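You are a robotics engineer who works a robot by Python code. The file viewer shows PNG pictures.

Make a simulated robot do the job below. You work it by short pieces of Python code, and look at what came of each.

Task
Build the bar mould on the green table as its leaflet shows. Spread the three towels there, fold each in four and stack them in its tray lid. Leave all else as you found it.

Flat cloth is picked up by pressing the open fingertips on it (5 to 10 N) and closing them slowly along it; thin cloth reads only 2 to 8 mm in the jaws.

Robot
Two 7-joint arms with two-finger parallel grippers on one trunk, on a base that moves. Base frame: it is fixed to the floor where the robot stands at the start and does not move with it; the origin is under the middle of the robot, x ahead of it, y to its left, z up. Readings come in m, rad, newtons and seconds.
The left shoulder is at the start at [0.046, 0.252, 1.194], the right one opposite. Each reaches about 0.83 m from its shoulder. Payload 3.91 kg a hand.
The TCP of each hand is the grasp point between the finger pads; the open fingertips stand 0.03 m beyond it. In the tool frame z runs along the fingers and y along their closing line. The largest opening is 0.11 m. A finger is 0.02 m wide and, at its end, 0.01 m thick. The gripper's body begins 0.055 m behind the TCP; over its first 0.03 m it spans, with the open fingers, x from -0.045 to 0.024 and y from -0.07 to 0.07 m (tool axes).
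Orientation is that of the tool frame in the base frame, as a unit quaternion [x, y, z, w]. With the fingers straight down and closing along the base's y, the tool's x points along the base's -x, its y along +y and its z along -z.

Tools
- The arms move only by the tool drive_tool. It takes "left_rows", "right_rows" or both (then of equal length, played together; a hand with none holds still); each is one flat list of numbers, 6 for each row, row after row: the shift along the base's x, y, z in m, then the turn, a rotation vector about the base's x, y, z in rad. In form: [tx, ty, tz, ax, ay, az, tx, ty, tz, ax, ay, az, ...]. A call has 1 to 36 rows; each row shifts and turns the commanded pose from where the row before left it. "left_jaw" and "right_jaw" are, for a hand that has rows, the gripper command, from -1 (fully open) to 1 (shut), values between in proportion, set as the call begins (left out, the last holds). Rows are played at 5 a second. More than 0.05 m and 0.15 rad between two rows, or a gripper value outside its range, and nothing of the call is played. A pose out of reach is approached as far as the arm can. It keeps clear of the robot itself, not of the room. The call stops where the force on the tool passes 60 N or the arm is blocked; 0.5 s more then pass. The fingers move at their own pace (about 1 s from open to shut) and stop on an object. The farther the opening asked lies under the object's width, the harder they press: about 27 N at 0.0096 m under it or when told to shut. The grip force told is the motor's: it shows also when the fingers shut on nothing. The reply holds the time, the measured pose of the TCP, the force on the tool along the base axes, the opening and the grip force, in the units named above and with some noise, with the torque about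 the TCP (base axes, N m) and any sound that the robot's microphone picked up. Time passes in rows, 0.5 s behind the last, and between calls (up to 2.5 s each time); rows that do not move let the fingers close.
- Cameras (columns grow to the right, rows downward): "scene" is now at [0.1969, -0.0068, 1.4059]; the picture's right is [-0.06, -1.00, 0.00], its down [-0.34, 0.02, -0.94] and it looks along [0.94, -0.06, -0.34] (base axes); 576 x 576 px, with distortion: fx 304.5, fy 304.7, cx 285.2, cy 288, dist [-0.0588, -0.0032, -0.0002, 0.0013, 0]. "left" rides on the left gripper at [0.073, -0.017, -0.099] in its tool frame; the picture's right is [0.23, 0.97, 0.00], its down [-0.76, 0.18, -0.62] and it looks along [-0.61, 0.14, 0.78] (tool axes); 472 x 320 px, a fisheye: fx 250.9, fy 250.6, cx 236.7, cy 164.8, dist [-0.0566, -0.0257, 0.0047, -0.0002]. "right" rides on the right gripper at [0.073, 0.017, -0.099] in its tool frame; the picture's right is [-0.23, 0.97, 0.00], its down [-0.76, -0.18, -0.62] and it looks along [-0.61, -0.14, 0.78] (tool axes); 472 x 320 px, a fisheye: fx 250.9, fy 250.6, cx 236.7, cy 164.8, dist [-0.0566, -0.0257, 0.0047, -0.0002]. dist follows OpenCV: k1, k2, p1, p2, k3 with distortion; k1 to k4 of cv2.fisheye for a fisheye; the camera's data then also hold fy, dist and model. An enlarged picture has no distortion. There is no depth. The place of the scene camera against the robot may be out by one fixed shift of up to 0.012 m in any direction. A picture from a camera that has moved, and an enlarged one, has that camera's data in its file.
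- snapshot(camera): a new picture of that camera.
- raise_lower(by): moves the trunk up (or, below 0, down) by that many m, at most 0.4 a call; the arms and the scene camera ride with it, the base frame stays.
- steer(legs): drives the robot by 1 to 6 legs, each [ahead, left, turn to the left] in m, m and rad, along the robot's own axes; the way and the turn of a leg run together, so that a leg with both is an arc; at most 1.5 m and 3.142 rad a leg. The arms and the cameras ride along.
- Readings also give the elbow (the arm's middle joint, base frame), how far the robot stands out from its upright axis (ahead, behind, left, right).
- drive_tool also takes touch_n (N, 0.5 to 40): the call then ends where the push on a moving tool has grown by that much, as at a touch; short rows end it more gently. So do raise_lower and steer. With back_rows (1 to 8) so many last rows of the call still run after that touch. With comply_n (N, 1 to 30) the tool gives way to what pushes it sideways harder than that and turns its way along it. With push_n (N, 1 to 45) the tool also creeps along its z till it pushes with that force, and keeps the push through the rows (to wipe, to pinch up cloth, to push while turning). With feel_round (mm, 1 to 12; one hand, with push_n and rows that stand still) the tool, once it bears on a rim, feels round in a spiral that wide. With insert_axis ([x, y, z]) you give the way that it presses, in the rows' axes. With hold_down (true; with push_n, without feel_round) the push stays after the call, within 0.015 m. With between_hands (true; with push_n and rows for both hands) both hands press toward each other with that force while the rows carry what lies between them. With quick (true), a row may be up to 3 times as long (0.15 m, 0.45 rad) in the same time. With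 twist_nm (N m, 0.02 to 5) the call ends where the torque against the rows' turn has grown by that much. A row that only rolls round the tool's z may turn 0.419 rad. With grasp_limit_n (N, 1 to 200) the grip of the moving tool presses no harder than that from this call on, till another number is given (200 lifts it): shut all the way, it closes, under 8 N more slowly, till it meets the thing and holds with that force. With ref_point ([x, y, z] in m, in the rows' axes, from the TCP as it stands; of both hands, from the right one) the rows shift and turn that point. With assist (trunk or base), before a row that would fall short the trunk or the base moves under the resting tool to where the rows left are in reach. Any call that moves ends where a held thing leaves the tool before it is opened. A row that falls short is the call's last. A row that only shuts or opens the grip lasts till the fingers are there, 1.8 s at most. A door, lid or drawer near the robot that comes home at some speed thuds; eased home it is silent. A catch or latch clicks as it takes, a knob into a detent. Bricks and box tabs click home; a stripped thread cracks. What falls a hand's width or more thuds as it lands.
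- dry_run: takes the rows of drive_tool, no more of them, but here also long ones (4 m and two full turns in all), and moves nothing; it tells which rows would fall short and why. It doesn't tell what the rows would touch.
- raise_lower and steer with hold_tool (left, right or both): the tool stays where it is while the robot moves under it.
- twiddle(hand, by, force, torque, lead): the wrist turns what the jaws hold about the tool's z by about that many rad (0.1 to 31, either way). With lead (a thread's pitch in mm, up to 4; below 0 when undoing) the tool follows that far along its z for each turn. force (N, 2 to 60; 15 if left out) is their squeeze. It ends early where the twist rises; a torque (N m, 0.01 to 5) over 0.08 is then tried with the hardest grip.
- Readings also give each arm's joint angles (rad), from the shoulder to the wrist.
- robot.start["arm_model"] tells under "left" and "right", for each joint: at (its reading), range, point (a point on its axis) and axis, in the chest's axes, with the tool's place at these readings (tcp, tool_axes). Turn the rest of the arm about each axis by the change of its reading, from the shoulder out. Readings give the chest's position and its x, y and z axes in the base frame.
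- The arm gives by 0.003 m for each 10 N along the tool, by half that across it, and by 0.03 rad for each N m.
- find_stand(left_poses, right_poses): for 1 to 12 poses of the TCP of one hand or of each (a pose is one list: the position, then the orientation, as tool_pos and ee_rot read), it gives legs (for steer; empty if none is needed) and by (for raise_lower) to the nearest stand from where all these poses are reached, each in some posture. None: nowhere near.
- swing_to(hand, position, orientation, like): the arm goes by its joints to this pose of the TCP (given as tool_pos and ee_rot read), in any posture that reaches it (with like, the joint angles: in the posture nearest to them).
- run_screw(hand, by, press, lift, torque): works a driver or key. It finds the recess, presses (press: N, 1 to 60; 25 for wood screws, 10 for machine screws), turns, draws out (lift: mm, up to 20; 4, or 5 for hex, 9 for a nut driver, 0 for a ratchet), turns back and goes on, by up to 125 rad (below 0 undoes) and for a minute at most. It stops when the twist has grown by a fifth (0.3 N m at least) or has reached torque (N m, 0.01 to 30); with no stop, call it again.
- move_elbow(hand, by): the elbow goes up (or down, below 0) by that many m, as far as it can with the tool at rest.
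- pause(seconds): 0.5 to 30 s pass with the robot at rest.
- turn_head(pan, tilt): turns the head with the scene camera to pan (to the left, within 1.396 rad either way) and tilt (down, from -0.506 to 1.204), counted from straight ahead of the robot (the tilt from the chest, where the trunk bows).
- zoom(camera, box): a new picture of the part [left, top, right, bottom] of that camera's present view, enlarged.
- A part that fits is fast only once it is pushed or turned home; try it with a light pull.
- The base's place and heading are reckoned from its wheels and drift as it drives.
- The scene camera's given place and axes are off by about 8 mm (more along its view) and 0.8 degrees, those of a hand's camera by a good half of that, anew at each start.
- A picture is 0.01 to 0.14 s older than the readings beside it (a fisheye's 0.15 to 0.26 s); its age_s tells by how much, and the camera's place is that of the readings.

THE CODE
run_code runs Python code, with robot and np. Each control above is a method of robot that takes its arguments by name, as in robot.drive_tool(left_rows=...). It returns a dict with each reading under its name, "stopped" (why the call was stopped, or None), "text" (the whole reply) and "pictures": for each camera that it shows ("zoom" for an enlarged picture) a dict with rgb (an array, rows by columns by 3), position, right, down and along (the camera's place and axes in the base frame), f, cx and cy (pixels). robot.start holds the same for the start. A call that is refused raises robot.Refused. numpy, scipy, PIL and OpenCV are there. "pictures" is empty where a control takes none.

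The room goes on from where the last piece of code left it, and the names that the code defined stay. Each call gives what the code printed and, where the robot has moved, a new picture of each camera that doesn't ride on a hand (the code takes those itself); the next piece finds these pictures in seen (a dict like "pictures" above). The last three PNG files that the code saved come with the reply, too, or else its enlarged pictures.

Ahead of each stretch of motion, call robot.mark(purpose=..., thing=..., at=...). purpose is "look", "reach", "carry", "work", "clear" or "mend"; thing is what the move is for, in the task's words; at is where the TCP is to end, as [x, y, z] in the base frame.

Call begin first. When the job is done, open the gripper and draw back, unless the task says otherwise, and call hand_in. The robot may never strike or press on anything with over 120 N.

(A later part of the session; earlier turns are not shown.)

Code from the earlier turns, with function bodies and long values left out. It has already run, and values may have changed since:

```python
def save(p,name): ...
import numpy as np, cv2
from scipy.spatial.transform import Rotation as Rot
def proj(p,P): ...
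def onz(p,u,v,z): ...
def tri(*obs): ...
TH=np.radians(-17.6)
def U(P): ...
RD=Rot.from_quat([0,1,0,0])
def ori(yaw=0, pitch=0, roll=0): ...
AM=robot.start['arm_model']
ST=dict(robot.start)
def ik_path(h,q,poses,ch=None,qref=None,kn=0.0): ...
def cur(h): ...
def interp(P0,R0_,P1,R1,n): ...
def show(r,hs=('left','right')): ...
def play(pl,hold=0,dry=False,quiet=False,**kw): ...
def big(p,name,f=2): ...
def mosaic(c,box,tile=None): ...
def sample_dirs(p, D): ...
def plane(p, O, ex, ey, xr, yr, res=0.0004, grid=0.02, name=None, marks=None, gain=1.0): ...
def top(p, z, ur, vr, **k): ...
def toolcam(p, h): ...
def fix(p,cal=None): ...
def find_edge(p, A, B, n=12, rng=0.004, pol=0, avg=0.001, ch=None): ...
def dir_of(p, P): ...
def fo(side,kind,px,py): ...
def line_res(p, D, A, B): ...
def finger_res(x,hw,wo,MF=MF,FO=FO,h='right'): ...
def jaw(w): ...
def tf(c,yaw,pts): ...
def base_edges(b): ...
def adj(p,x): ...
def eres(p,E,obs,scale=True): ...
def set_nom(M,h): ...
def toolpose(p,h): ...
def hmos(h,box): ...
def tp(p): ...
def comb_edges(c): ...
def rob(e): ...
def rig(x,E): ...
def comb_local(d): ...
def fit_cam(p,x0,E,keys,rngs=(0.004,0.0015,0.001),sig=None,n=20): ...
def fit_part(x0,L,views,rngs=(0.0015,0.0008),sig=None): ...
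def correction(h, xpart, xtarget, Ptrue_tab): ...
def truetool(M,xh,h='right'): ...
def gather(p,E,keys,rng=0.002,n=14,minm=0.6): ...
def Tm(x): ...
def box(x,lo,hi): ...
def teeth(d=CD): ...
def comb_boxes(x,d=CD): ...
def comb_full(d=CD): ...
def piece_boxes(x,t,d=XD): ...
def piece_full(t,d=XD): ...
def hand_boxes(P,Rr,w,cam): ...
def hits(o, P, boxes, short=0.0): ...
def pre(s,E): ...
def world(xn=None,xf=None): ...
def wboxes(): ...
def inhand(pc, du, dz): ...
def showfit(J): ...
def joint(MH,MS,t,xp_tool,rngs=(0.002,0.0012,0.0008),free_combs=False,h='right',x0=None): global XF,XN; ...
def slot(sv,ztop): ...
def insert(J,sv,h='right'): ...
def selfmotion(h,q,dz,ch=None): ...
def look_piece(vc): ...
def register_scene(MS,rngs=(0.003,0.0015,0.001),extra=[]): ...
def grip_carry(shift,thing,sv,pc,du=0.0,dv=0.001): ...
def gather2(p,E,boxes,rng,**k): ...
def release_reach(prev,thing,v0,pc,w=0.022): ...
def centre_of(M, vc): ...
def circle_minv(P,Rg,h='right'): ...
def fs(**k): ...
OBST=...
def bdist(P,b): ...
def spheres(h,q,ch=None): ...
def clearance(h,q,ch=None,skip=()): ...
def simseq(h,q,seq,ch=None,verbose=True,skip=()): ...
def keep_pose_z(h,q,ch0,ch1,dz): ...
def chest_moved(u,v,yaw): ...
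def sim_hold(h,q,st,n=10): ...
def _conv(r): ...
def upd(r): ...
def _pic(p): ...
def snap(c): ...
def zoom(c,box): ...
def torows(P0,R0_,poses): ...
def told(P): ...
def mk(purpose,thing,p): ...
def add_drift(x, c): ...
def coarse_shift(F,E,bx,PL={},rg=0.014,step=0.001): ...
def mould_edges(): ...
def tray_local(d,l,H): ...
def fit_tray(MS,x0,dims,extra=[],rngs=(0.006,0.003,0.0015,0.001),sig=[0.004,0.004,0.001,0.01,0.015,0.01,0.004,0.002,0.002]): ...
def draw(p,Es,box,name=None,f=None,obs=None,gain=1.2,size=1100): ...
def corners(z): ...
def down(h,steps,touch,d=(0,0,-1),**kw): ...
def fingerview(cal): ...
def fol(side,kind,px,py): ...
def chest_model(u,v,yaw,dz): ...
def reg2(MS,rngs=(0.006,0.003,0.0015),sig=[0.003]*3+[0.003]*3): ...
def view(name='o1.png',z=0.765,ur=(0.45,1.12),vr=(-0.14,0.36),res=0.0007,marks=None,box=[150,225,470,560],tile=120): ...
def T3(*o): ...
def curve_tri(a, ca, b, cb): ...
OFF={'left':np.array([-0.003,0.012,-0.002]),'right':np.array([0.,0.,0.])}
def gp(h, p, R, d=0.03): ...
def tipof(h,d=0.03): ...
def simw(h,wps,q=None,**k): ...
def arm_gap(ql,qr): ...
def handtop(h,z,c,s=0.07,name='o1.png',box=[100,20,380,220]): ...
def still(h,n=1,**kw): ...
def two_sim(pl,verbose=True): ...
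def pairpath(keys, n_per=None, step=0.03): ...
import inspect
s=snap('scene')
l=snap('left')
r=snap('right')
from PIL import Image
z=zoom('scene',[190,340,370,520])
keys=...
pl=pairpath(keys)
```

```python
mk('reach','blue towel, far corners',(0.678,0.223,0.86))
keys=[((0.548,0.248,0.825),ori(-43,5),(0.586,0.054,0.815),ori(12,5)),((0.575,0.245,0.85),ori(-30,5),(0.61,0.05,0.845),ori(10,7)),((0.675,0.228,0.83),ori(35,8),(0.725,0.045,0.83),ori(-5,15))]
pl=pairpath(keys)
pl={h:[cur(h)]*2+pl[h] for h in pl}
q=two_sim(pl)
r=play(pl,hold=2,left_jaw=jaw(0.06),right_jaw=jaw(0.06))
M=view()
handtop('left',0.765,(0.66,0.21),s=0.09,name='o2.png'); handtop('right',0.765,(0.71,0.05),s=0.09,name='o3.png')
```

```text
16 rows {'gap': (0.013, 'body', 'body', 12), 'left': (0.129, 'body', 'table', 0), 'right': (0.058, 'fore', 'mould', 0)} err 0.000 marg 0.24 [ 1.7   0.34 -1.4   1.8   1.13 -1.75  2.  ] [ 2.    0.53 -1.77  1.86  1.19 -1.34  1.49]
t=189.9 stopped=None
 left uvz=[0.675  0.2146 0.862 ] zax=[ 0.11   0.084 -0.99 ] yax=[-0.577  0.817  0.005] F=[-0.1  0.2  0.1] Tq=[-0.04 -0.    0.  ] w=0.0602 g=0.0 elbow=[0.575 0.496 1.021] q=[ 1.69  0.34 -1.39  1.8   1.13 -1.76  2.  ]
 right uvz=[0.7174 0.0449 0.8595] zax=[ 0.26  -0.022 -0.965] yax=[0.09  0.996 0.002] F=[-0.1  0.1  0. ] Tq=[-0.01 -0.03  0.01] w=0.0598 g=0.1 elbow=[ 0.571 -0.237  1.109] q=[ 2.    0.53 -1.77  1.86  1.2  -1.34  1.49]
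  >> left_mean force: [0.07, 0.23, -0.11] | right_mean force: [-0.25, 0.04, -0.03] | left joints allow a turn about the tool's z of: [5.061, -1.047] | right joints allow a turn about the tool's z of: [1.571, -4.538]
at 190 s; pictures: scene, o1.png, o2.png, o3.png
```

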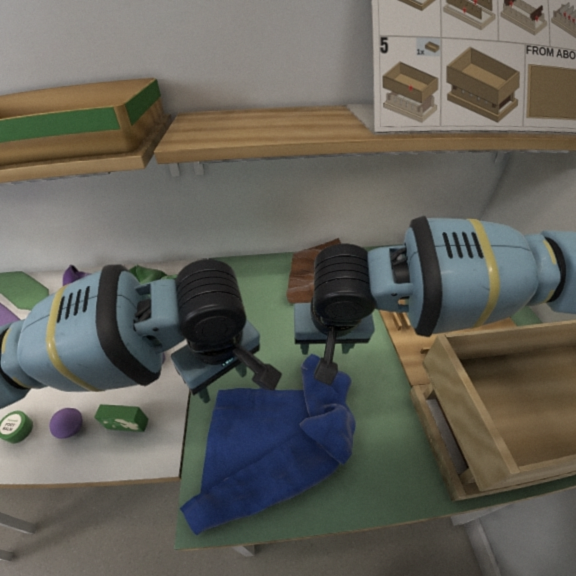

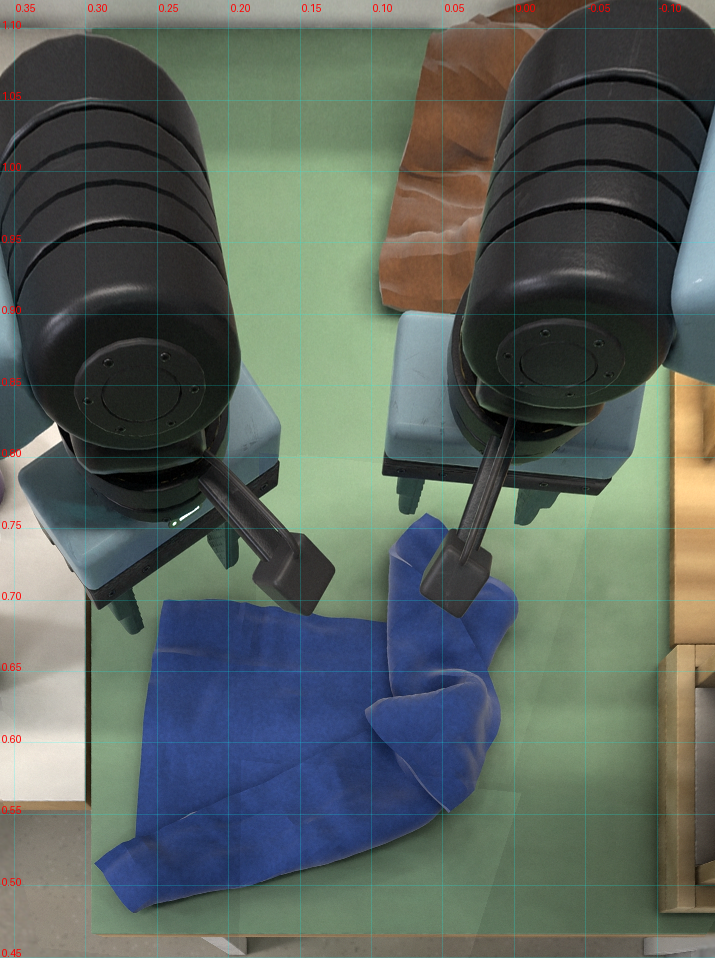

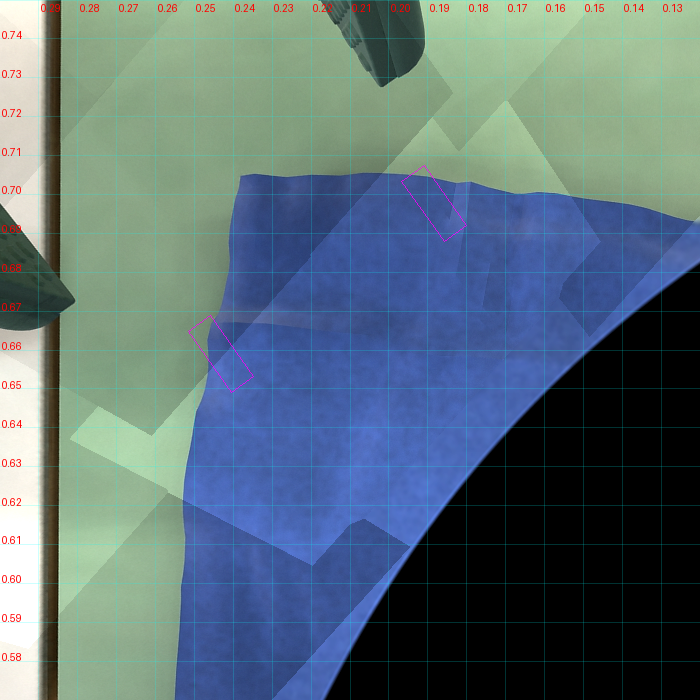

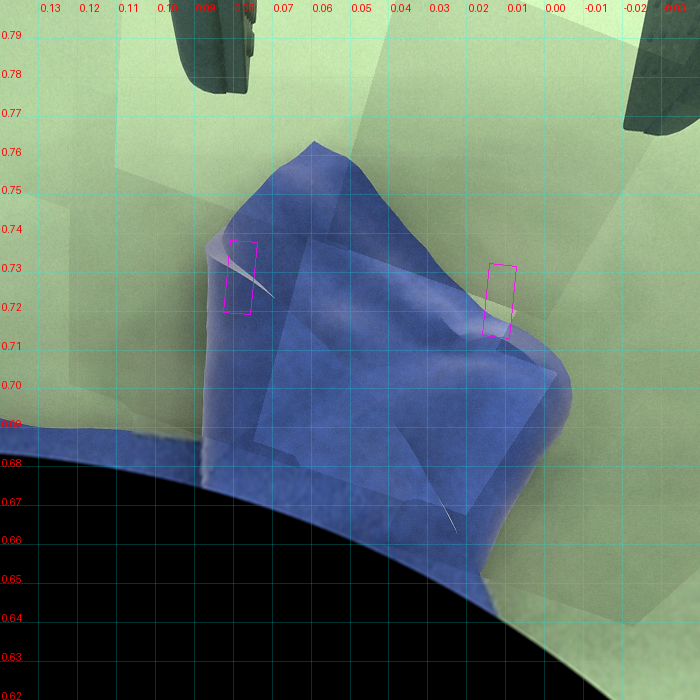

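```python
def both(n,**kw):
    r=upd(robot.drive_tool(left_rows=[0.]*(6*n),right_rows=[0.]*(6*n),**kw)); show(r,['left','right']); return r
mk('reach','blue towel, far corners',(0.684,0.222,0.793))
keys=[((0.687,0.236,0.795),ori(42,8),(0.742,0.058,0.797),ori(0,15)),((0.688,0.236,0.768),ori(42,8),(0.743,0.058,0.770),ori(0,15))]
pl=pairpath(keys,step=0.025); q=two_sim(pl)
r=play(pl)
r=both(4,push_n=4)
print(tipof('left'),tipof('right'))
```

```text
4 rows {'gap': (0.012, 'body', 'body', 2), 'left': (0.087, 'body', 'table', 3), 'right': (0.042, 'fore', 'mould', 3)} err 0.000 marg 0.27 [ 1.61  0.34 -1.44  1.69  1.03 -1.66  2.04] [ 1.9   0.46 -1.82  1.71  1.12 -1.22  1.38]
t=191.2 stopped=None
 left uvz=[0.6883 0.2207 0.7994] zax=[ 0.105  0.094 -0.99 ] yax=[-0.663  0.748  0.001] F=[-0.1  0.3  0.1] Tq=[-0.04 -0.02 -0.01] w=0.0602 g=0.1 elbow=[0.564 0.493 0.996] q=[ 1.61  0.34 -1.45  1.68  1.03 -1.65  2.04]
 right uvz=[0.7348 0.0582 0.7986] zax=[ 0.257  0.002 -0.967] yax=[-0.002  1.     0.001] F=[-0.  -0.2  0. ] Tq=[ 0.03 -0.01  0.02] w=0.0598 g=0.0 elbow=[ 0.577 -0.215  1.077] q=[ 1.9   0.46 -1.83  1.71  1.13 -1.21  1.38]
  >> left joints allow a turn about the tool's z of: [5.236, -1.222] | right joints allow a turn about the tool's z of: [2.793, -4.538]
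t=192.3 stopped=None
 left uvz=[0.6885 0.2211 0.7972] zax=[ 0.102  0.095 -0.99 ] yax=[-0.663  0.748  0.003] F=[-0.3 -1.   3.3] Tq=[0.06 0.05 0.01] w=0.0598 g=0.1 elbow=[0.564 0.494 0.994] q=[ 1.61  0.34 -1.45  1.68  1.03 -1.65  2.03]
 right uvz=[0.7364 0.0582 0.793 ] zax=[ 0.257  0.002 -0.967] yax=[-0.002  1.     0.001] F=[-0.4 -0.3  0.1] Tq=[ 0.04 -0.05  0.02] w=0.0598 g=0.0 elbow=[ 0.577 -0.214  1.074] q=[ 1.89  0.46 -1.83  1.69  1.12 -1.2   1.37]
  >> left_mean force: [-0.3, -0.37, 1.96] | right_mean force: [-0.16, 0.05, -0.04] | left joints allow a turn about the tool's z of: [5.236, -1.396] | right joints allow a turn about the tool's z of: [2.793, -4.538]
[0.6886 0.236  0.7655] [0.7441 0.0583 0.764 ]
at 192 s; pictures: scene
```

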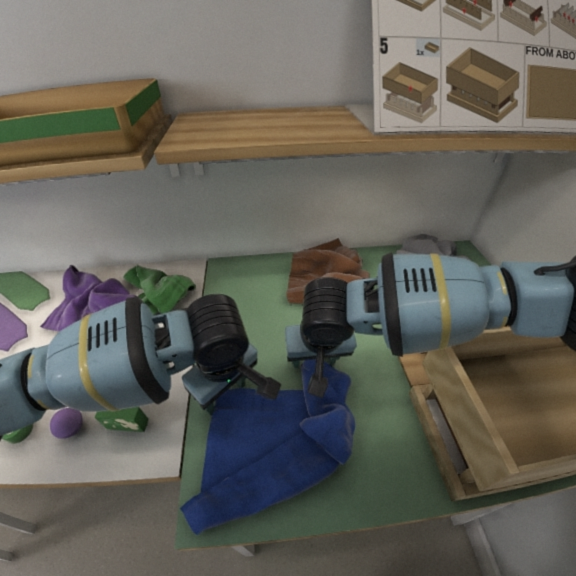

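```python
r=down('right',[0.003,0.002,0.002,0.002],3)
print(tipof('right'))
r=both(5,left_jaw=1,right_jaw=1,push_n=4)
print(tipof('left'),tipof('right'))
l=snap('left'); r_=snap('right')
Image.fromarray(l['rgb']).resize((944,640),Image.LANCZOS).save('l.png')
Image.fromarray(r_['rgb']).resize((944,640),Image.LANCZOS).save('r.png')
```

```text
t=193.2 stopped=stopped in row 2 (right hand): the force on the tool changed by as much as was asked; the commanded pose now lies on the row's line, as far along as the tool got
 right uvz=[0.7362 0.0584 0.7929] zax=[ 0.257  0.002 -0.967] yax=[-0.002  1.     0.001] F=[-0.8 -0.6  0.9] Tq=[ 0.05 -0.    0.04] w=0.0598 g=0.2 elbow=[ 0.577 -0.214  1.073] q=[ 1.89  0.46 -1.83  1.69  1.12 -1.2   1.37]
  >> right joints allow a turn about the tool's z of: [2.793, -4.538] | stopped in row 2 (right hand): the force on the tool changed by as much as was asked; the commanded pose now lies on the row's line, as far along as the tool got
[0.7439 0.0584 0.7639]
t=195.7 stopped=None
 left uvz=[0.6878 0.221  0.7975] zax=[ 0.1    0.098 -0.99 ] yax=[-0.664  0.748  0.007] F=[0.5 0.9 2.5] Tq=[-0.04  0.03  0.  ] w=0.0051 g=25.0 elbow=[0.565 0.492 0.994] q=[ 1.61  0.33 -1.45  1.68  1.03 -1.65  2.03]
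 right uvz=[0.7366 0.0588 0.7929] zax=[ 0.261 -0.003 -0.965] yax=[-0.005  1.    -0.004] F=[-0.8 -1.4  4.4] Tq=[-0.02 -0.05  0.01] w=0.0045 g=26.6 elbow=[ 0.577 -0.213  1.073] q=[ 1.89  0.45 -1.83  1.69  1.11 -1.21  1.37]
  >> left_mean force: [-0.17, 0.97, 4.22] | right_mean force: [-0.8, -1.03, 4.29] | left joints allow a turn about the tool's z of: [5.061, -1.396] | right joints allow a turn about the tool's z of: [2.793, -4.538]
[0.6878 0.236  0.7658] [0.7445 0.0587 0.7639]
at 196 s; pictures: scene, l.png, r.png
```

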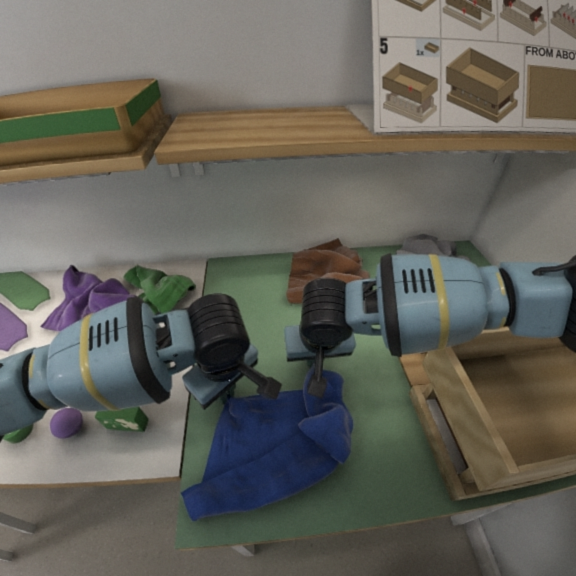

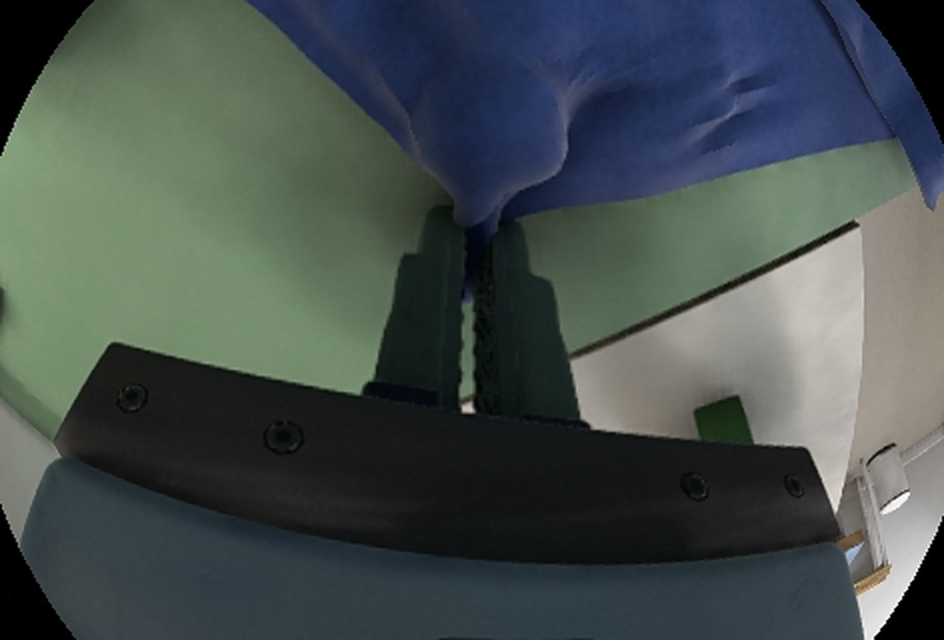

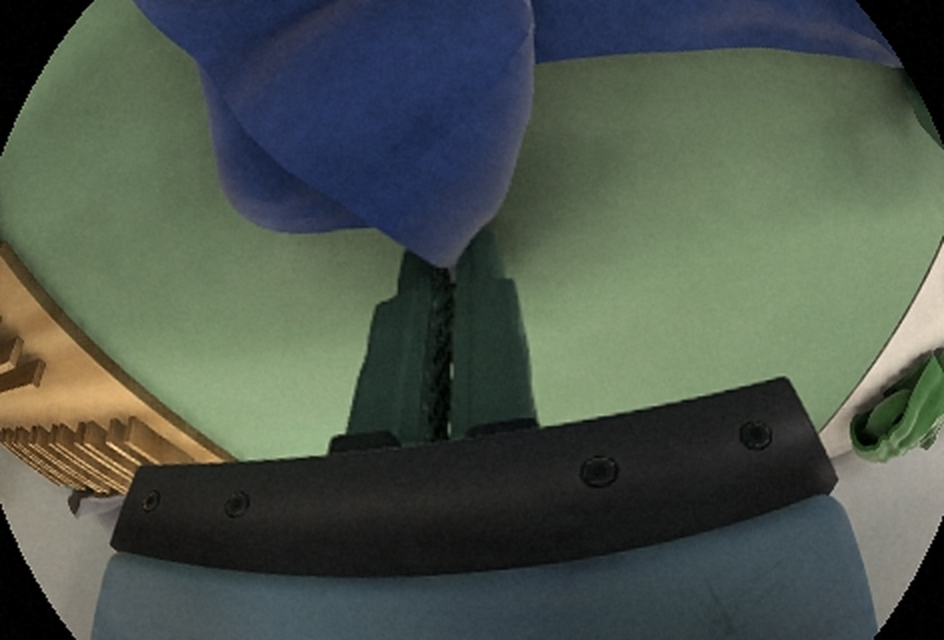

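```python
def ori2(yaw=0,pitch=0,roll=0):
    # spin about the vertical first, then lean in the table frame (pitch>0: fingers lean to +u; roll>0: fingers lean to +v)
    return Rot.from_euler('z',TH)*Rot.from_euler('x',np.radians(roll))*Rot.from_euler('y',-np.radians(pitch))*Rot.from_euler('z',np.radians(yaw))*RD
print(U(ori2(0,0,20).apply([0,0,1])),U(ori2(0,20,0).apply([0,0,1])))
keys=[((0.683,0.238,0.85),ori2(42,8,5),(0.735,0.045,0.85),ori2(25,14,0)),
      ((0.66,0.24,0.97),ori2(42,12,0),(0.68,0.005,0.97),ori2(80,14,0)),
      ((0.62,0.24,1.08),ori2(42,15,0),(0.62,-0.015,1.08),ori2(135,15,0))]
pl=pairpath(keys,step=0.035); q=two_sim(pl)
```

```text
[-0.      0.342  -0.9397] [ 0.342   0.     -0.9397]
21 rows {'gap': (0.013, 'body', 'body', 0), 'left': (0.099, 'body', 'table', 0), 'right': (0.047, 'fore', 'mould', 0)} err 0.000 marg 0.02 [ 2.13  0.38 -1.12  2.05  1.6  -1.99  2.36] [ 2.54  0.81 -1.55  2.2   1.81 -1.62 -0.95]
at 196 s; pictures: none, as the robot has not moved
```

```python
keys=[((0.683,0.238,0.85),ori2(42,12,-2),(0.735,0.045,0.85),ori2(25,14,0)),
      ((0.66,0.24,0.97),ori2(42,22,-10),(0.68,0.005,0.97),ori2(80,14,3)),
      ((0.62,0.24,1.08),ori2(42,30,-18),(0.62,-0.015,1.08),ori2(135,15,8))]
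pl=pairpath(keys,step=0.035); q=two_sim(pl)
if max(abs(q['left'][5]),abs(q['right'][5]))<1.85:
    mk('work','blue towel: lift by two corners to spread it',(0.61,0.24,1.10))
    r=play(pl,hold=3)
    z=zoom('scene',[60,200,436,576]); save(z,'z.png')
    l=snap('left'); r_=snap('right')
    Image.fromarray(l['rgb']).resize((944,640),Image.LANCZOS).save('l.png')
    Image.fromarray(r_['rgb']).resize((944,640),Image.LANCZOS).save('r.png')
```

```text
21 rows {'gap': (0.015, 'body', 'body', 0), 'left': (0.098, 'body', 'table', 0), 'right': (0.047, 'fore', 'mould', 0)} err 0.000 marg 0.16 [ 1.96  0.51 -0.96  2.35  1.31 -1.85  2.48] [ 2.51  0.9  -1.52  2.23  1.82 -1.52 -0.98]
t=200.5 stopped=None
 left uvz=[0.6086 0.2364 1.1052] zax=[ 0.5   -0.27  -0.822] yax=[-0.574  0.607 -0.549] F=[-0.9  0.6  0.3] Tq=[-0.   -0.03 -0.01] w=0.0051 g=24.9 elbow=[0.563 0.571 1.148] q=[ 2.06  0.58 -1.07  2.35  1.35 -1.73  2.5 ]
 right uvz=[ 0.6127 -0.0193  1.1065] zax=[ 0.26   0.127 -0.957] yax=[-0.689 -0.67  -0.276] F=[-0.1  0.4 -0.3] Tq=[-0.01  0.01 -0.07] w=0.0038 g=26.3 elbow=[ 0.477 -0.335  1.233] q=[ 2.51  0.9  -1.52  2.23  1.81 -1.52 -0.97]
  >> left_mean force: [-0.84, 0.74, 0.49] | right_mean force: [-0.28, 0.19, -0.39] | left joints allow a turn about the tool's z of: [5.585, -0.524] | right joints allow a turn about the tool's z of: [4.014, -2.094]
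at 201 s; pictures: scene, z.png, l.png, r.png
```

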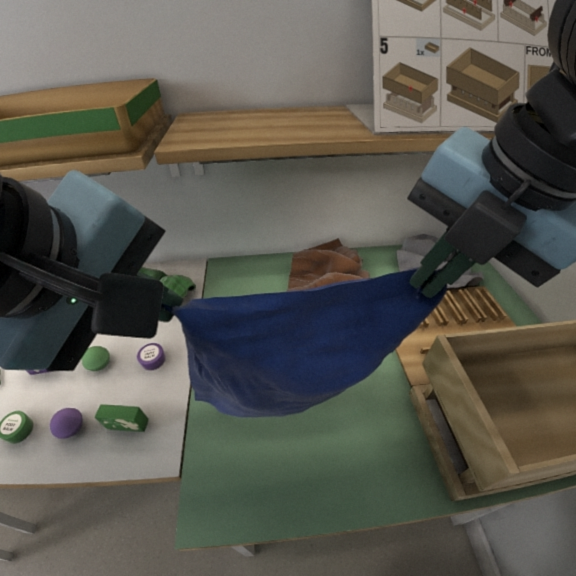

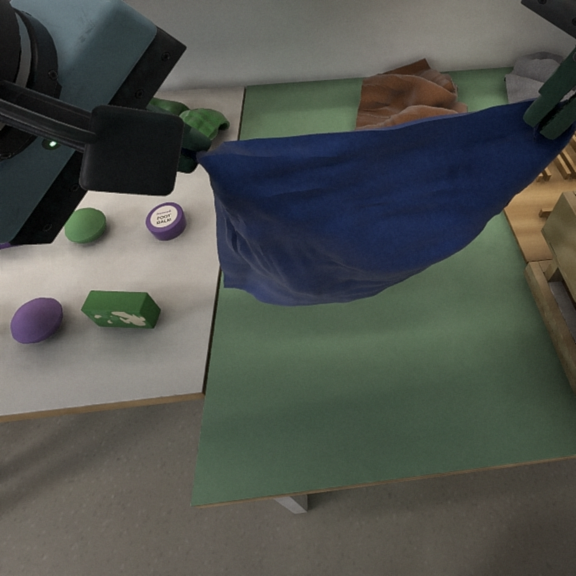

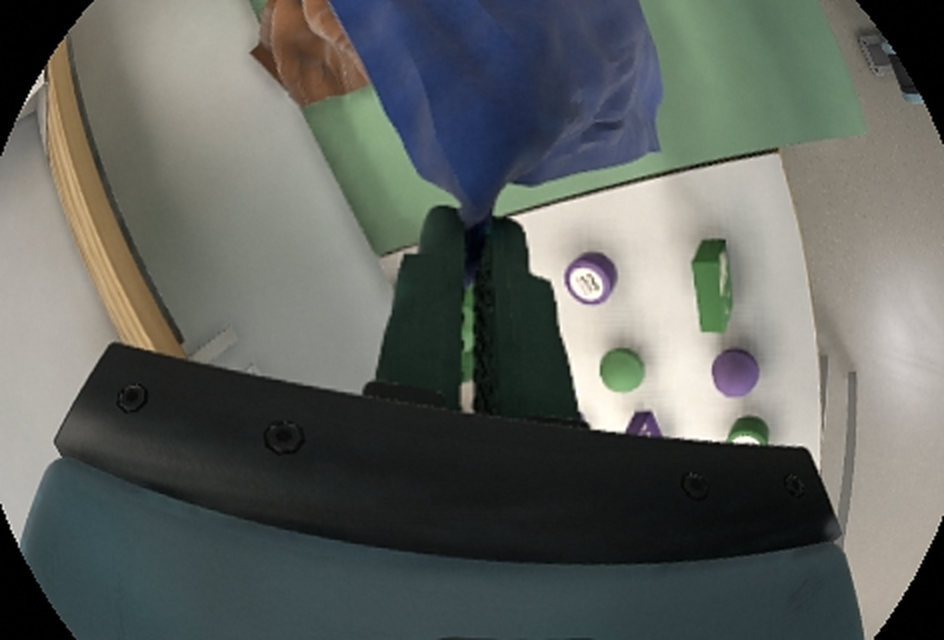

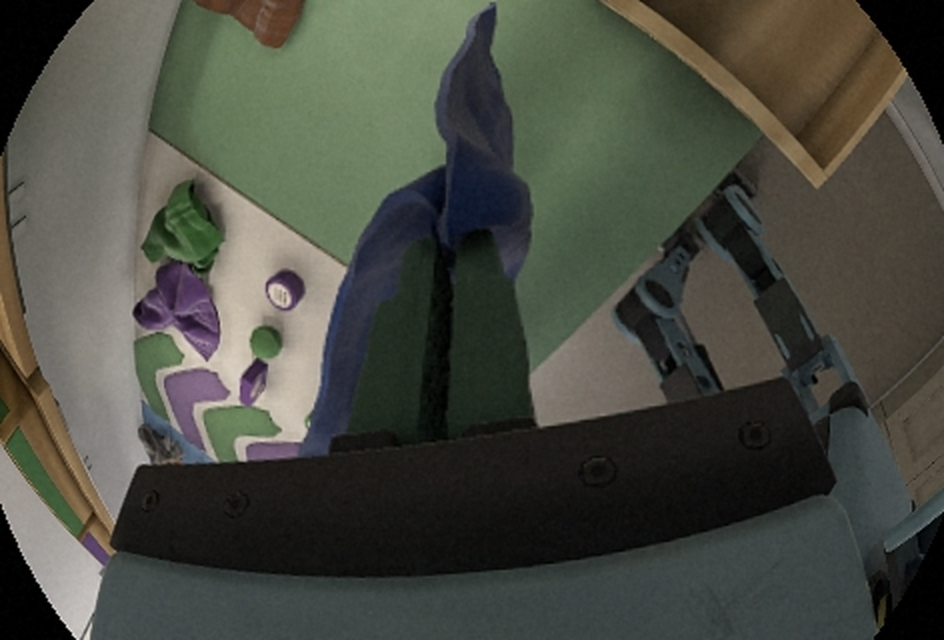

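```python
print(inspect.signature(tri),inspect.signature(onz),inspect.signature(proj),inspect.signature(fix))
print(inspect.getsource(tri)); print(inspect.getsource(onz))
s=snap('scene'); S=fix(s); L=fix(l); R_=fix(r_)
print(tri([(S,(196,398)),(L,(329,75))]) if True else '')
for zz in (0.78,0.80,0.82,0.85): print(zz,onz(R_,(246,2.5),zz),onz(S,(196,398),zz))
```

```text
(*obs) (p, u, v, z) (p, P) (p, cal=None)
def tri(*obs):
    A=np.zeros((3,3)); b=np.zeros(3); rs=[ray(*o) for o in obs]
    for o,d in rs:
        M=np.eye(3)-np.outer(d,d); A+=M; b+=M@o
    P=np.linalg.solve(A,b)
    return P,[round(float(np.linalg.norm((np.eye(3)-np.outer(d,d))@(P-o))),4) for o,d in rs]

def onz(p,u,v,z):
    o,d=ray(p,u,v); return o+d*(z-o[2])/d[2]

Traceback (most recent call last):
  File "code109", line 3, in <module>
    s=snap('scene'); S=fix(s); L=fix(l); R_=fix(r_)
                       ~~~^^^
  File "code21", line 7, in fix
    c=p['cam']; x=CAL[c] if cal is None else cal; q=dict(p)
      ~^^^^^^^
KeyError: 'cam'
at 204 s; pictures: none, as the robot has not moved
```

```python
def cs(c):
    p=snap(c); p['cam']=c; p['tool']={h:cur(h) for h in ('left','right')}
    if c!='scene': p['tool'][c]=toolpose(p,c)
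    return fix(p)
def pics():
    global S,L,R_
    S,L,R_=cs('scene'),cs('left'),cs('right')
    Image.fromarray(L['rgb']).resize((944,640),Image.LANCZOS).save('l.png')
    Image.fromarray(R_['rgb']).resize((944,640),Image.LANCZOS).save('r.png')
pics()
P,e=tri((S,196,398),(L,329,75)); print(U(P),e)
for zz in (0.78,0.80,0.82,0.85): print(zz,U(onz(R_,246,2.5,zz)),U(onz(S,196,398,zz)))
Image.fromarray(S['rgb'][230:480,140:470]).resize((990,750),Image.LANCZOS).save('s.png')
```

```text
[0.6294 0.2503 0.8837] [0.0041, 0.0041]
0.78 [ 0.7189 -0.0489  0.78  ] [0.6807 0.282  0.78  ]
0.8 [ 0.7143 -0.0512  0.8   ] [0.6703 0.2765 0.8   ]
0.82 [ 0.7096 -0.0536  0.82  ] [0.6599 0.271  0.82  ]
0.85 [ 0.7026 -0.0571  0.85  ] [0.6443 0.2628 0.85  ]
at 204 s; pictures: l.png, r.png, s.png
```

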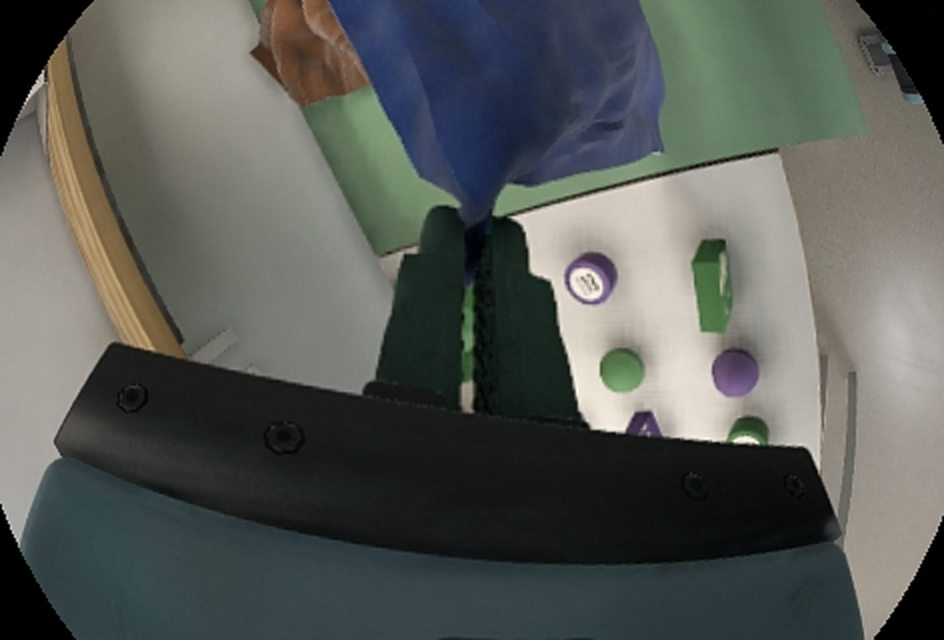

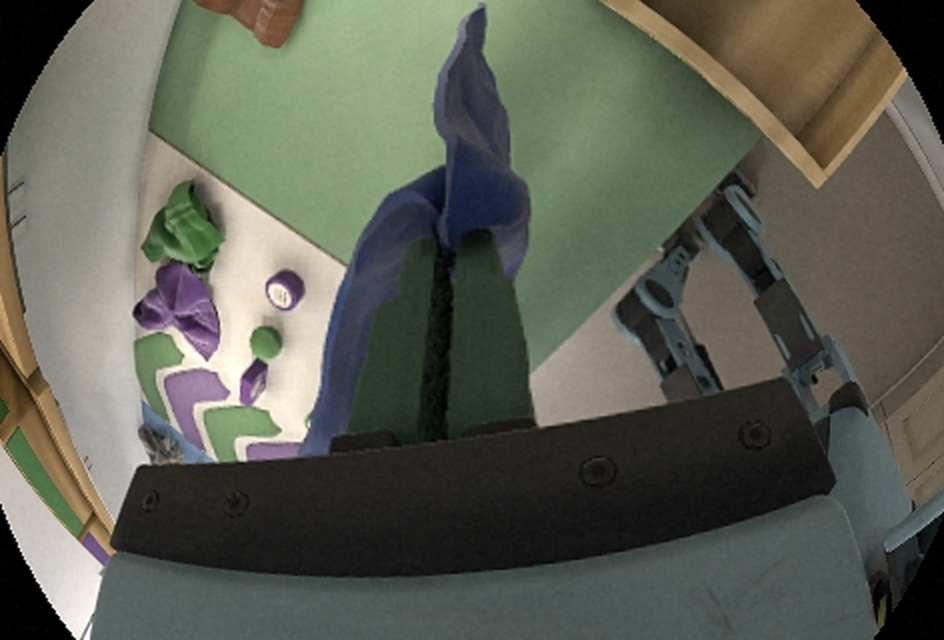

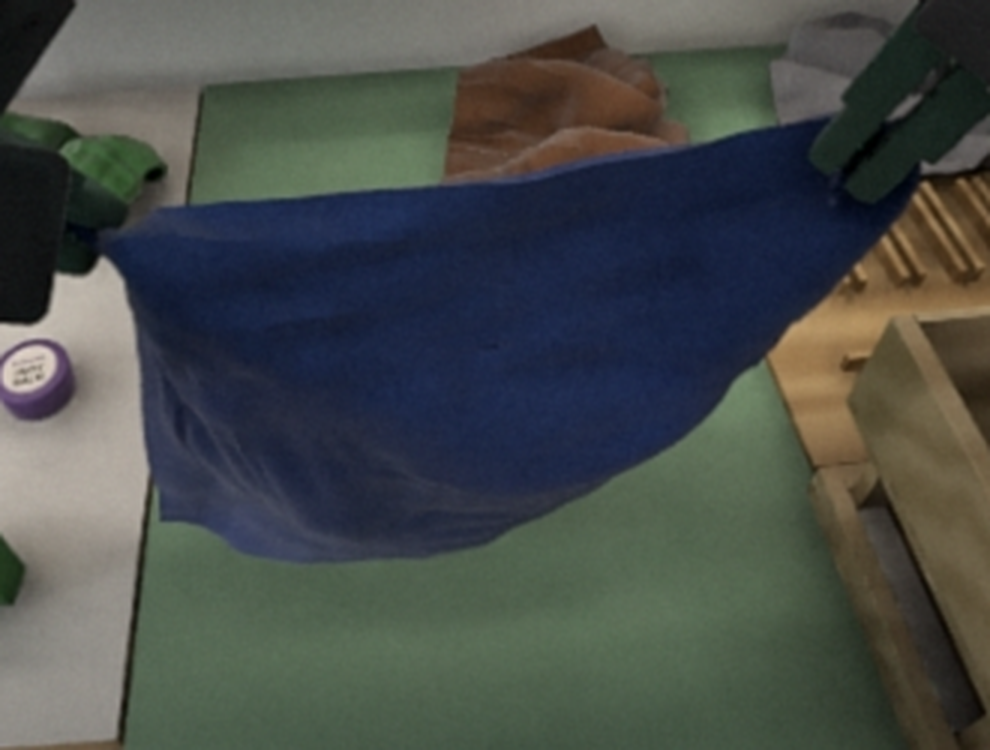

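```python
keys=[((0.72,0.25,1.07),ori2(20,32,-15),(0.70,-0.008,1.07),ori2(155,24,6)),
      ((0.775,0.252,1.035),ori2(0,32,-12),(0.755,-0.006,1.035),ori2(175,28,4)),
      ((0.745,0.253,0.99),ori2(-12,26,-10),(0.735,-0.005,0.99),ori2(188,22,2)),
      ((0.59,0.255,0.835),ori2(-35,8,-3),(0.59,-0.005,0.835),ori2(210,5,-4)),
      ((0.545,0.255,0.795),ori2(-42,2,0),(0.545,-0.005,0.795),ori2(215,0,-6)),
      ((0.505,0.255,0.782),ori2(-45,0,0),(0.505,-0.005,0.782),ori2(215,-3,-6))]
pl=pairpath(keys,step=0.025); q=two_sim(pl)
def sim_detail(pl,every=3):
    q={h:np.array(ST[h+'_joint angles'],float) for h in pl}; prev={h:cur(h) for h in pl}; n=len(next(iter(pl.values())))
    for i in range(n):
        s=''
        for h in pl:
            o=ik_path(h,q[h],interp(*prev[h],*pl[h][i],2))[-1]; prev[h]=pl[h][i]; q[h]=o[0]
            s+=' | %s el %s q %s %s'%(h[0],U(o[1][3]).round(2),q[h].round(1),clearance(h,q[h],skip=('table2','table')))
        if i%every==0 or i==n-1: print(i,s)
sim_detail(pl)
```

```text
23 rows {'gap': (0.094, 'body', 'body', 20), 'left': (0.101, 'body', 'table', 22), 'right': (0.03, 'body', 'mould', 18)} err 0.000 marg 0.15 [ 1.71  0.51 -1.72  2.3   1.15 -1.54  1.03] [ 1.99  0.65 -2.01  2.36  1.26 -1.37 -1.98]
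0  | l el [0.56 0.57 1.15] q [ 2.1  0.6 -1.1  2.3  1.3 -1.7  2.4] (0.243, 'body', 'shelf') | r el [ 0.48 -0.33  1.23] q [ 2.5  0.9 -1.5  2.2  1.8 -1.5 -1. ] (0.078, 'elbow', 'wallR')
3  | l el [0.56 0.57 1.14] q [ 2.1  0.6 -1.2  2.1  1.2 -1.6  1.9] (0.179, 'body', 'shelf') | r el [ 0.5  -0.32  1.23] q [ 2.5  0.8 -1.6  2.1  1.6 -1.5 -1.3] (0.093, 'elbow', 'wallR')
6  | l el [0.57 0.56 1.14] q [ 2.   0.6 -1.3  1.9  1.2 -1.5  1.4] (0.12, 'body', 'shelf') | r el [ 0.52 -0.3   1.21] q [ 2.4  0.8 -1.6  2.   1.4 -1.4 -1.7] (0.107, 'elbow', 'wallR')
9  | l el [0.57 0.57 1.12] q [ 2.   0.6 -1.4  2.   1.2 -1.5  1.2] (0.123, 'body', 'shelf') | r el [ 0.53 -0.3   1.2 ] q [ 2.3  0.7 -1.7  2.   1.4 -1.4 -2. ] (0.102, 'cam', 'shelf')
12  | l el [0.56 0.57 1.1 ] q [ 1.9  0.6 -1.4  2.1  1.2 -1.5  1.1] (0.165, 'body', 'shelf') | r el [ 0.53 -0.3   1.18] q [ 2.3  0.8 -1.8  2.1  1.4 -1.4 -2. ] (0.09, 'body', 'mould')
15  | l el [0.56 0.57 1.08] q [ 1.9  0.6 -1.5  2.2  1.2 -1.5  1.1] (0.219, 'body', 'shelf') | r el [ 0.54 -0.29  1.16] q [ 2.2  0.7 -1.8  2.2  1.4 -1.4 -2.1] (0.05, 'body', 'mould')
18  | l el [0.56 0.56 1.05] q [ 1.8  0.5 -1.6  2.2  1.2 -1.5  1. ] (0.25, 'elbow', 'shelf') | r el [ 0.55 -0.28  1.13] q [ 2.1  0.7 -1.9  2.3  1.3 -1.4 -2.1] (0.03, 'body', 'mould')
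21  | l el [0.56 0.55 1.03] q [ 1.7  0.5 -1.7  2.3  1.2 -1.5  1. ] (0.256, 'elbow', 'shelf') | r el [ 0.55 -0.27  1.1 ] q [ 2.   0.7 -2.   2.3  1.3 -1.4 -2. ] (0.032, 'body', 'mould')
22  | l el [0.56 0.55 1.03] q [ 1.7  0.5 -1.7  2.3  1.1 -1.5  1. ] (0.258, 'elbow', 'shelf') | r el [ 0.55 -0.27  1.1 ] q [ 2.   0.6 -2.   2.4  1.3 -1.4 -2. ] (0.032, 'body', 'mould')
at 204 s; pictures: none, as the robot has not moved
```

```python
mk('work','blue towel: spread it flat on the table',(0.505,0.245,0.812))
r=play(pl,hold=2)
pics(); M=view()
```

```text
t=208.8 stopped=None
 left uvz=[0.5077 0.2426 0.8143] zax=[ 0.001 -0.002 -1.   ] yax=[ 0.701  0.713 -0.001] F=[ 0.1 -0.2 -0.2] Tq=[-0.   -0.03  0.06] w=0.0048 g=23.3 elbow=[0.556 0.547 1.022] q=[ 1.7   0.51 -1.7   2.3   1.14 -1.56  1.04]
 right uvz=[ 0.5066 -0.0016  0.8125] zax=[-0.057 -0.101 -0.993] yax=[ 0.573 -0.818  0.051] F=[-0.3 -0.1  0. ] Tq=[ 0.01 -0.06 -0.06] w=0.0042 g=26.8 elbow=[ 0.551 -0.272  1.1  ] q=[ 1.99  0.65 -2.01  2.36  1.27 -1.37 -1.99]
  >> left_mean force: [-0.13, -0.15, 0.2] | right_mean force: [-0.23, 0.03, -0.06] | left joints allow a turn about the tool's z of: [4.363, -2.269] | right joints allow a turn about the tool's z of: [5.236, -1.047]
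at 209 s; pictures: scene, l.png, r.png, o1.png
```

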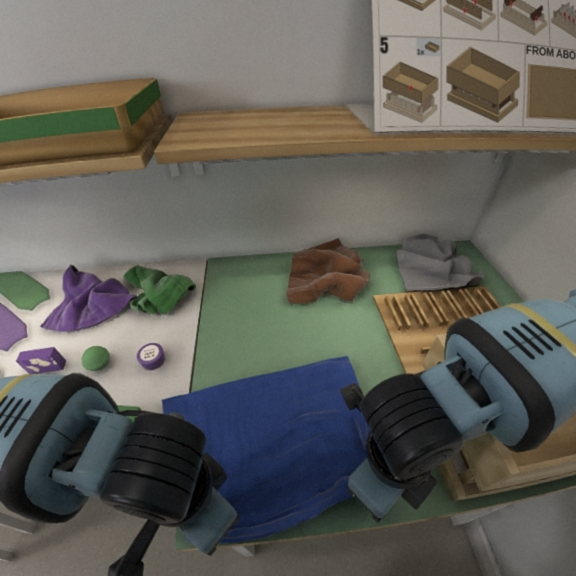

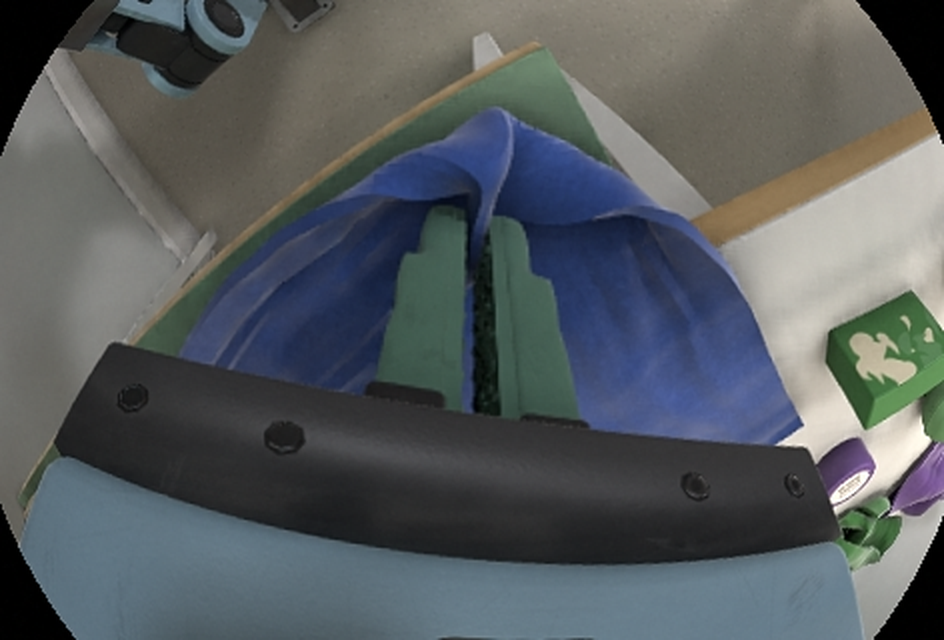

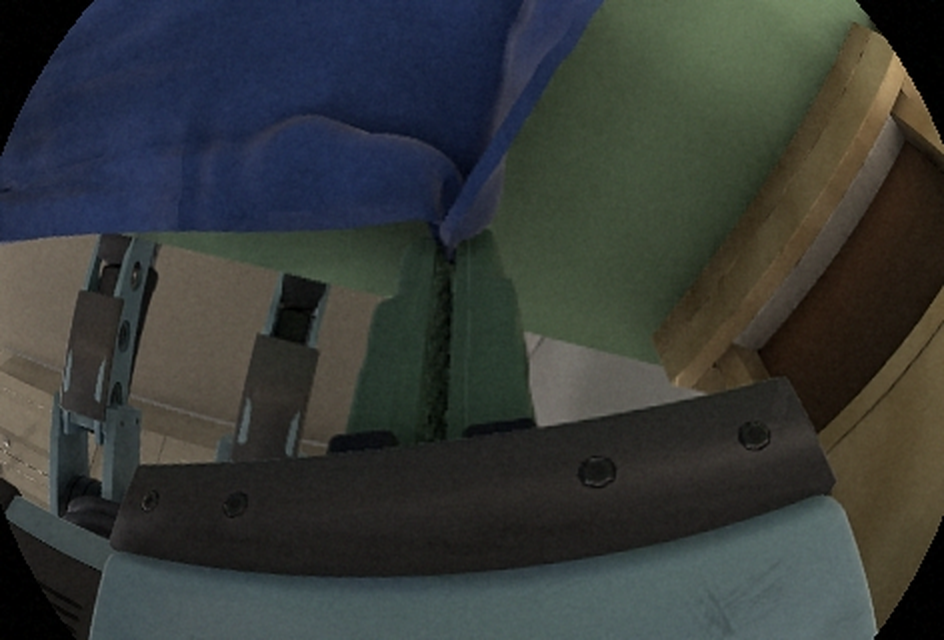

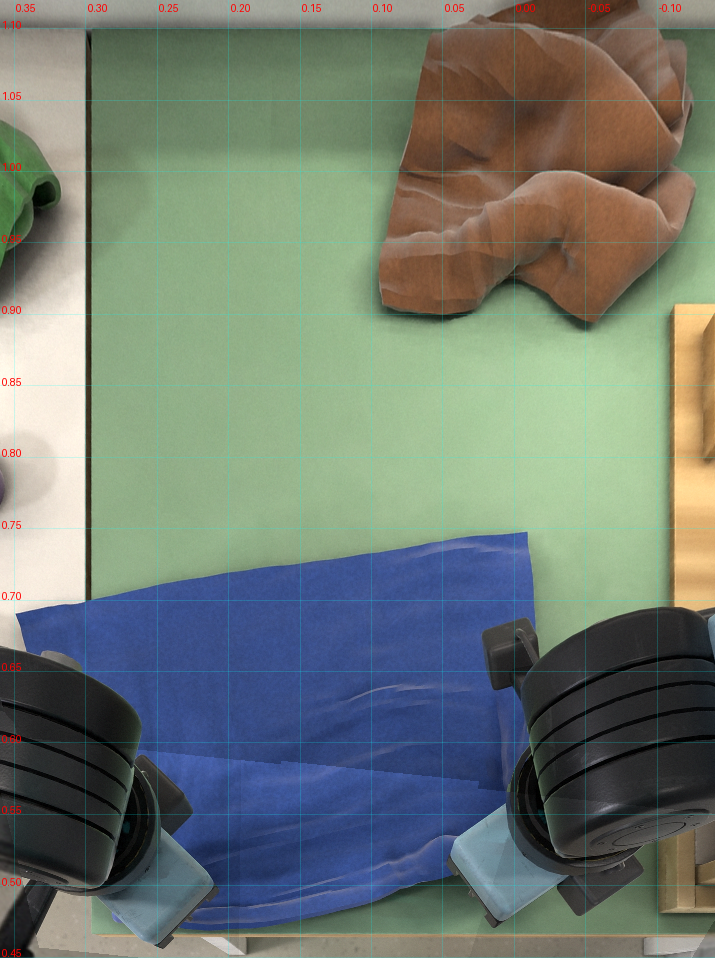

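```python
keys=[((0.478,0.292,0.792),ori2(-45,-8,0),(0.503,-0.007,0.775),ori2(215,-3,-6))]
pl1=pairpath(keys,step=0.02); q=two_sim(pl1)
M2=fix(mosaic('left',[250,60,472,300])) if False else None
Lm=fix(hmos('left',[280,60,472,300]))
top(Lm,0.765,(0.52,0.82),(0.25,0.52),res=0.0004,grid=0.05,gain=1.2,name='o2.png')
```

```text
4 rows {'gap': (0.102, 'body', 'body', 0), 'left': (0.102, 'body', 'table', 0), 'right': (0.03, 'body', 'mould', 2)} err 0.000 marg 0.15 [ 1.7   0.64 -1.68  2.37  1.29 -1.53  0.95] [ 1.98  0.65 -2.03  2.36  1.24 -1.36 -1.98]
at 209 s; pictures: o2.png
```

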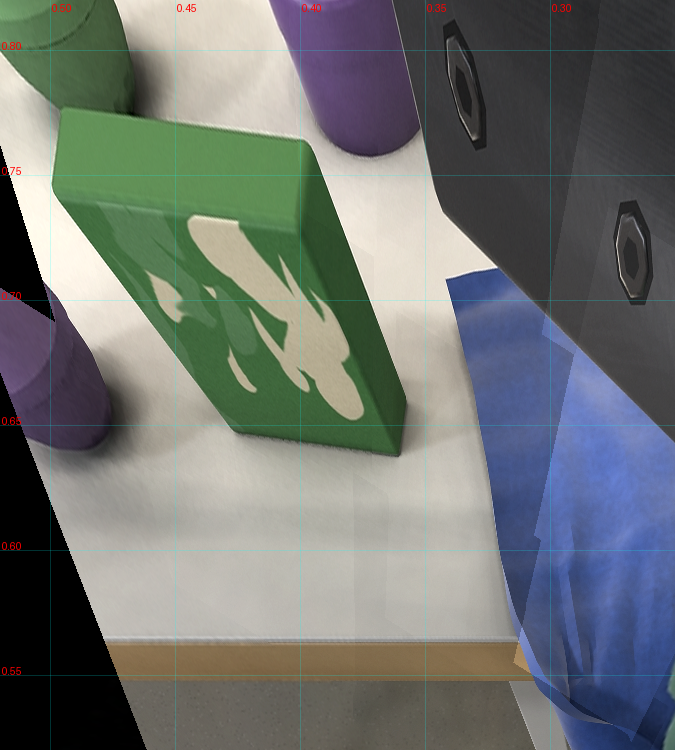

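```python
mk('work','blue towel: draw the near left corner flat',(0.482,0.28,0.823))
r=play(pl1,quiet=True)
mk('clear','blue towel',(0.50,0.28,0.88))
keys=[((0.472,0.298,0.80),ori2(-45,-9,0),(0.503,-0.007,0.785),ori2(215,-3,-6)),
      ((0.48,0.298,0.85),ori2(-42,-9,0),(0.515,-0.002,0.845),ori2(208,-3,-6))]
pl=pairpath(keys,step=0.02); pl={h:[cur(h)]*2+pl[h] for h in pl}; q=two_sim(pl)
r=play(pl,hold=1,left_jaw=jaw(0.06),right_jaw=jaw(0.06))
pics(); M=view(ur=(0.42,0.92),vr=(-0.14,0.42),box=[120,300,440,576])
```

```text
7 rows {'gap': (0.13, 'body', 'body', 6), 'left': (0.105, 'body', 'table', 0), 'right': (0.031, 'body', 'mould', 2)} err 0.000 marg 0.09 [ 1.82  0.67 -1.58  2.42  1.49 -1.58  1.02] [ 2.11  0.67 -1.89  2.4   1.46 -1.44 -1.9 ]
t=213.2 stopped=None
 left uvz=[0.4863 0.2886 0.8809] zax=[-0.162  0.013 -0.987] yax=[ 0.667  0.738 -0.1  ] F=[ 0.3 -0.4 -0.2] Tq=[ 0.05  0.06 -0.01] w=0.0598 g=0.0 elbow=[0.542 0.593 1.063] q=[ 1.81  0.67 -1.57  2.42  1.5  -1.6   1.01]
 right uvz=[ 0.5173 -0.0021  0.874 ] zax=[-0.048 -0.119 -0.992] yax=[ 0.46  -0.884  0.084] F=[-0.4 -0.  -0.4] Tq=[-0.   -0.05  0.  ] w=0.0595 g=0.1 elbow=[ 0.548 -0.278  1.135] q=[ 2.1   0.68 -1.89  2.4   1.46 -1.46 -1.89]
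  >> left joints allow a turn about the tool's z of: [4.014, -1.92] | right joints allow a turn about the tool's z of: [4.887, -1.047]
at 213 s; pictures: scene, l.png, r.png, o1.png
```

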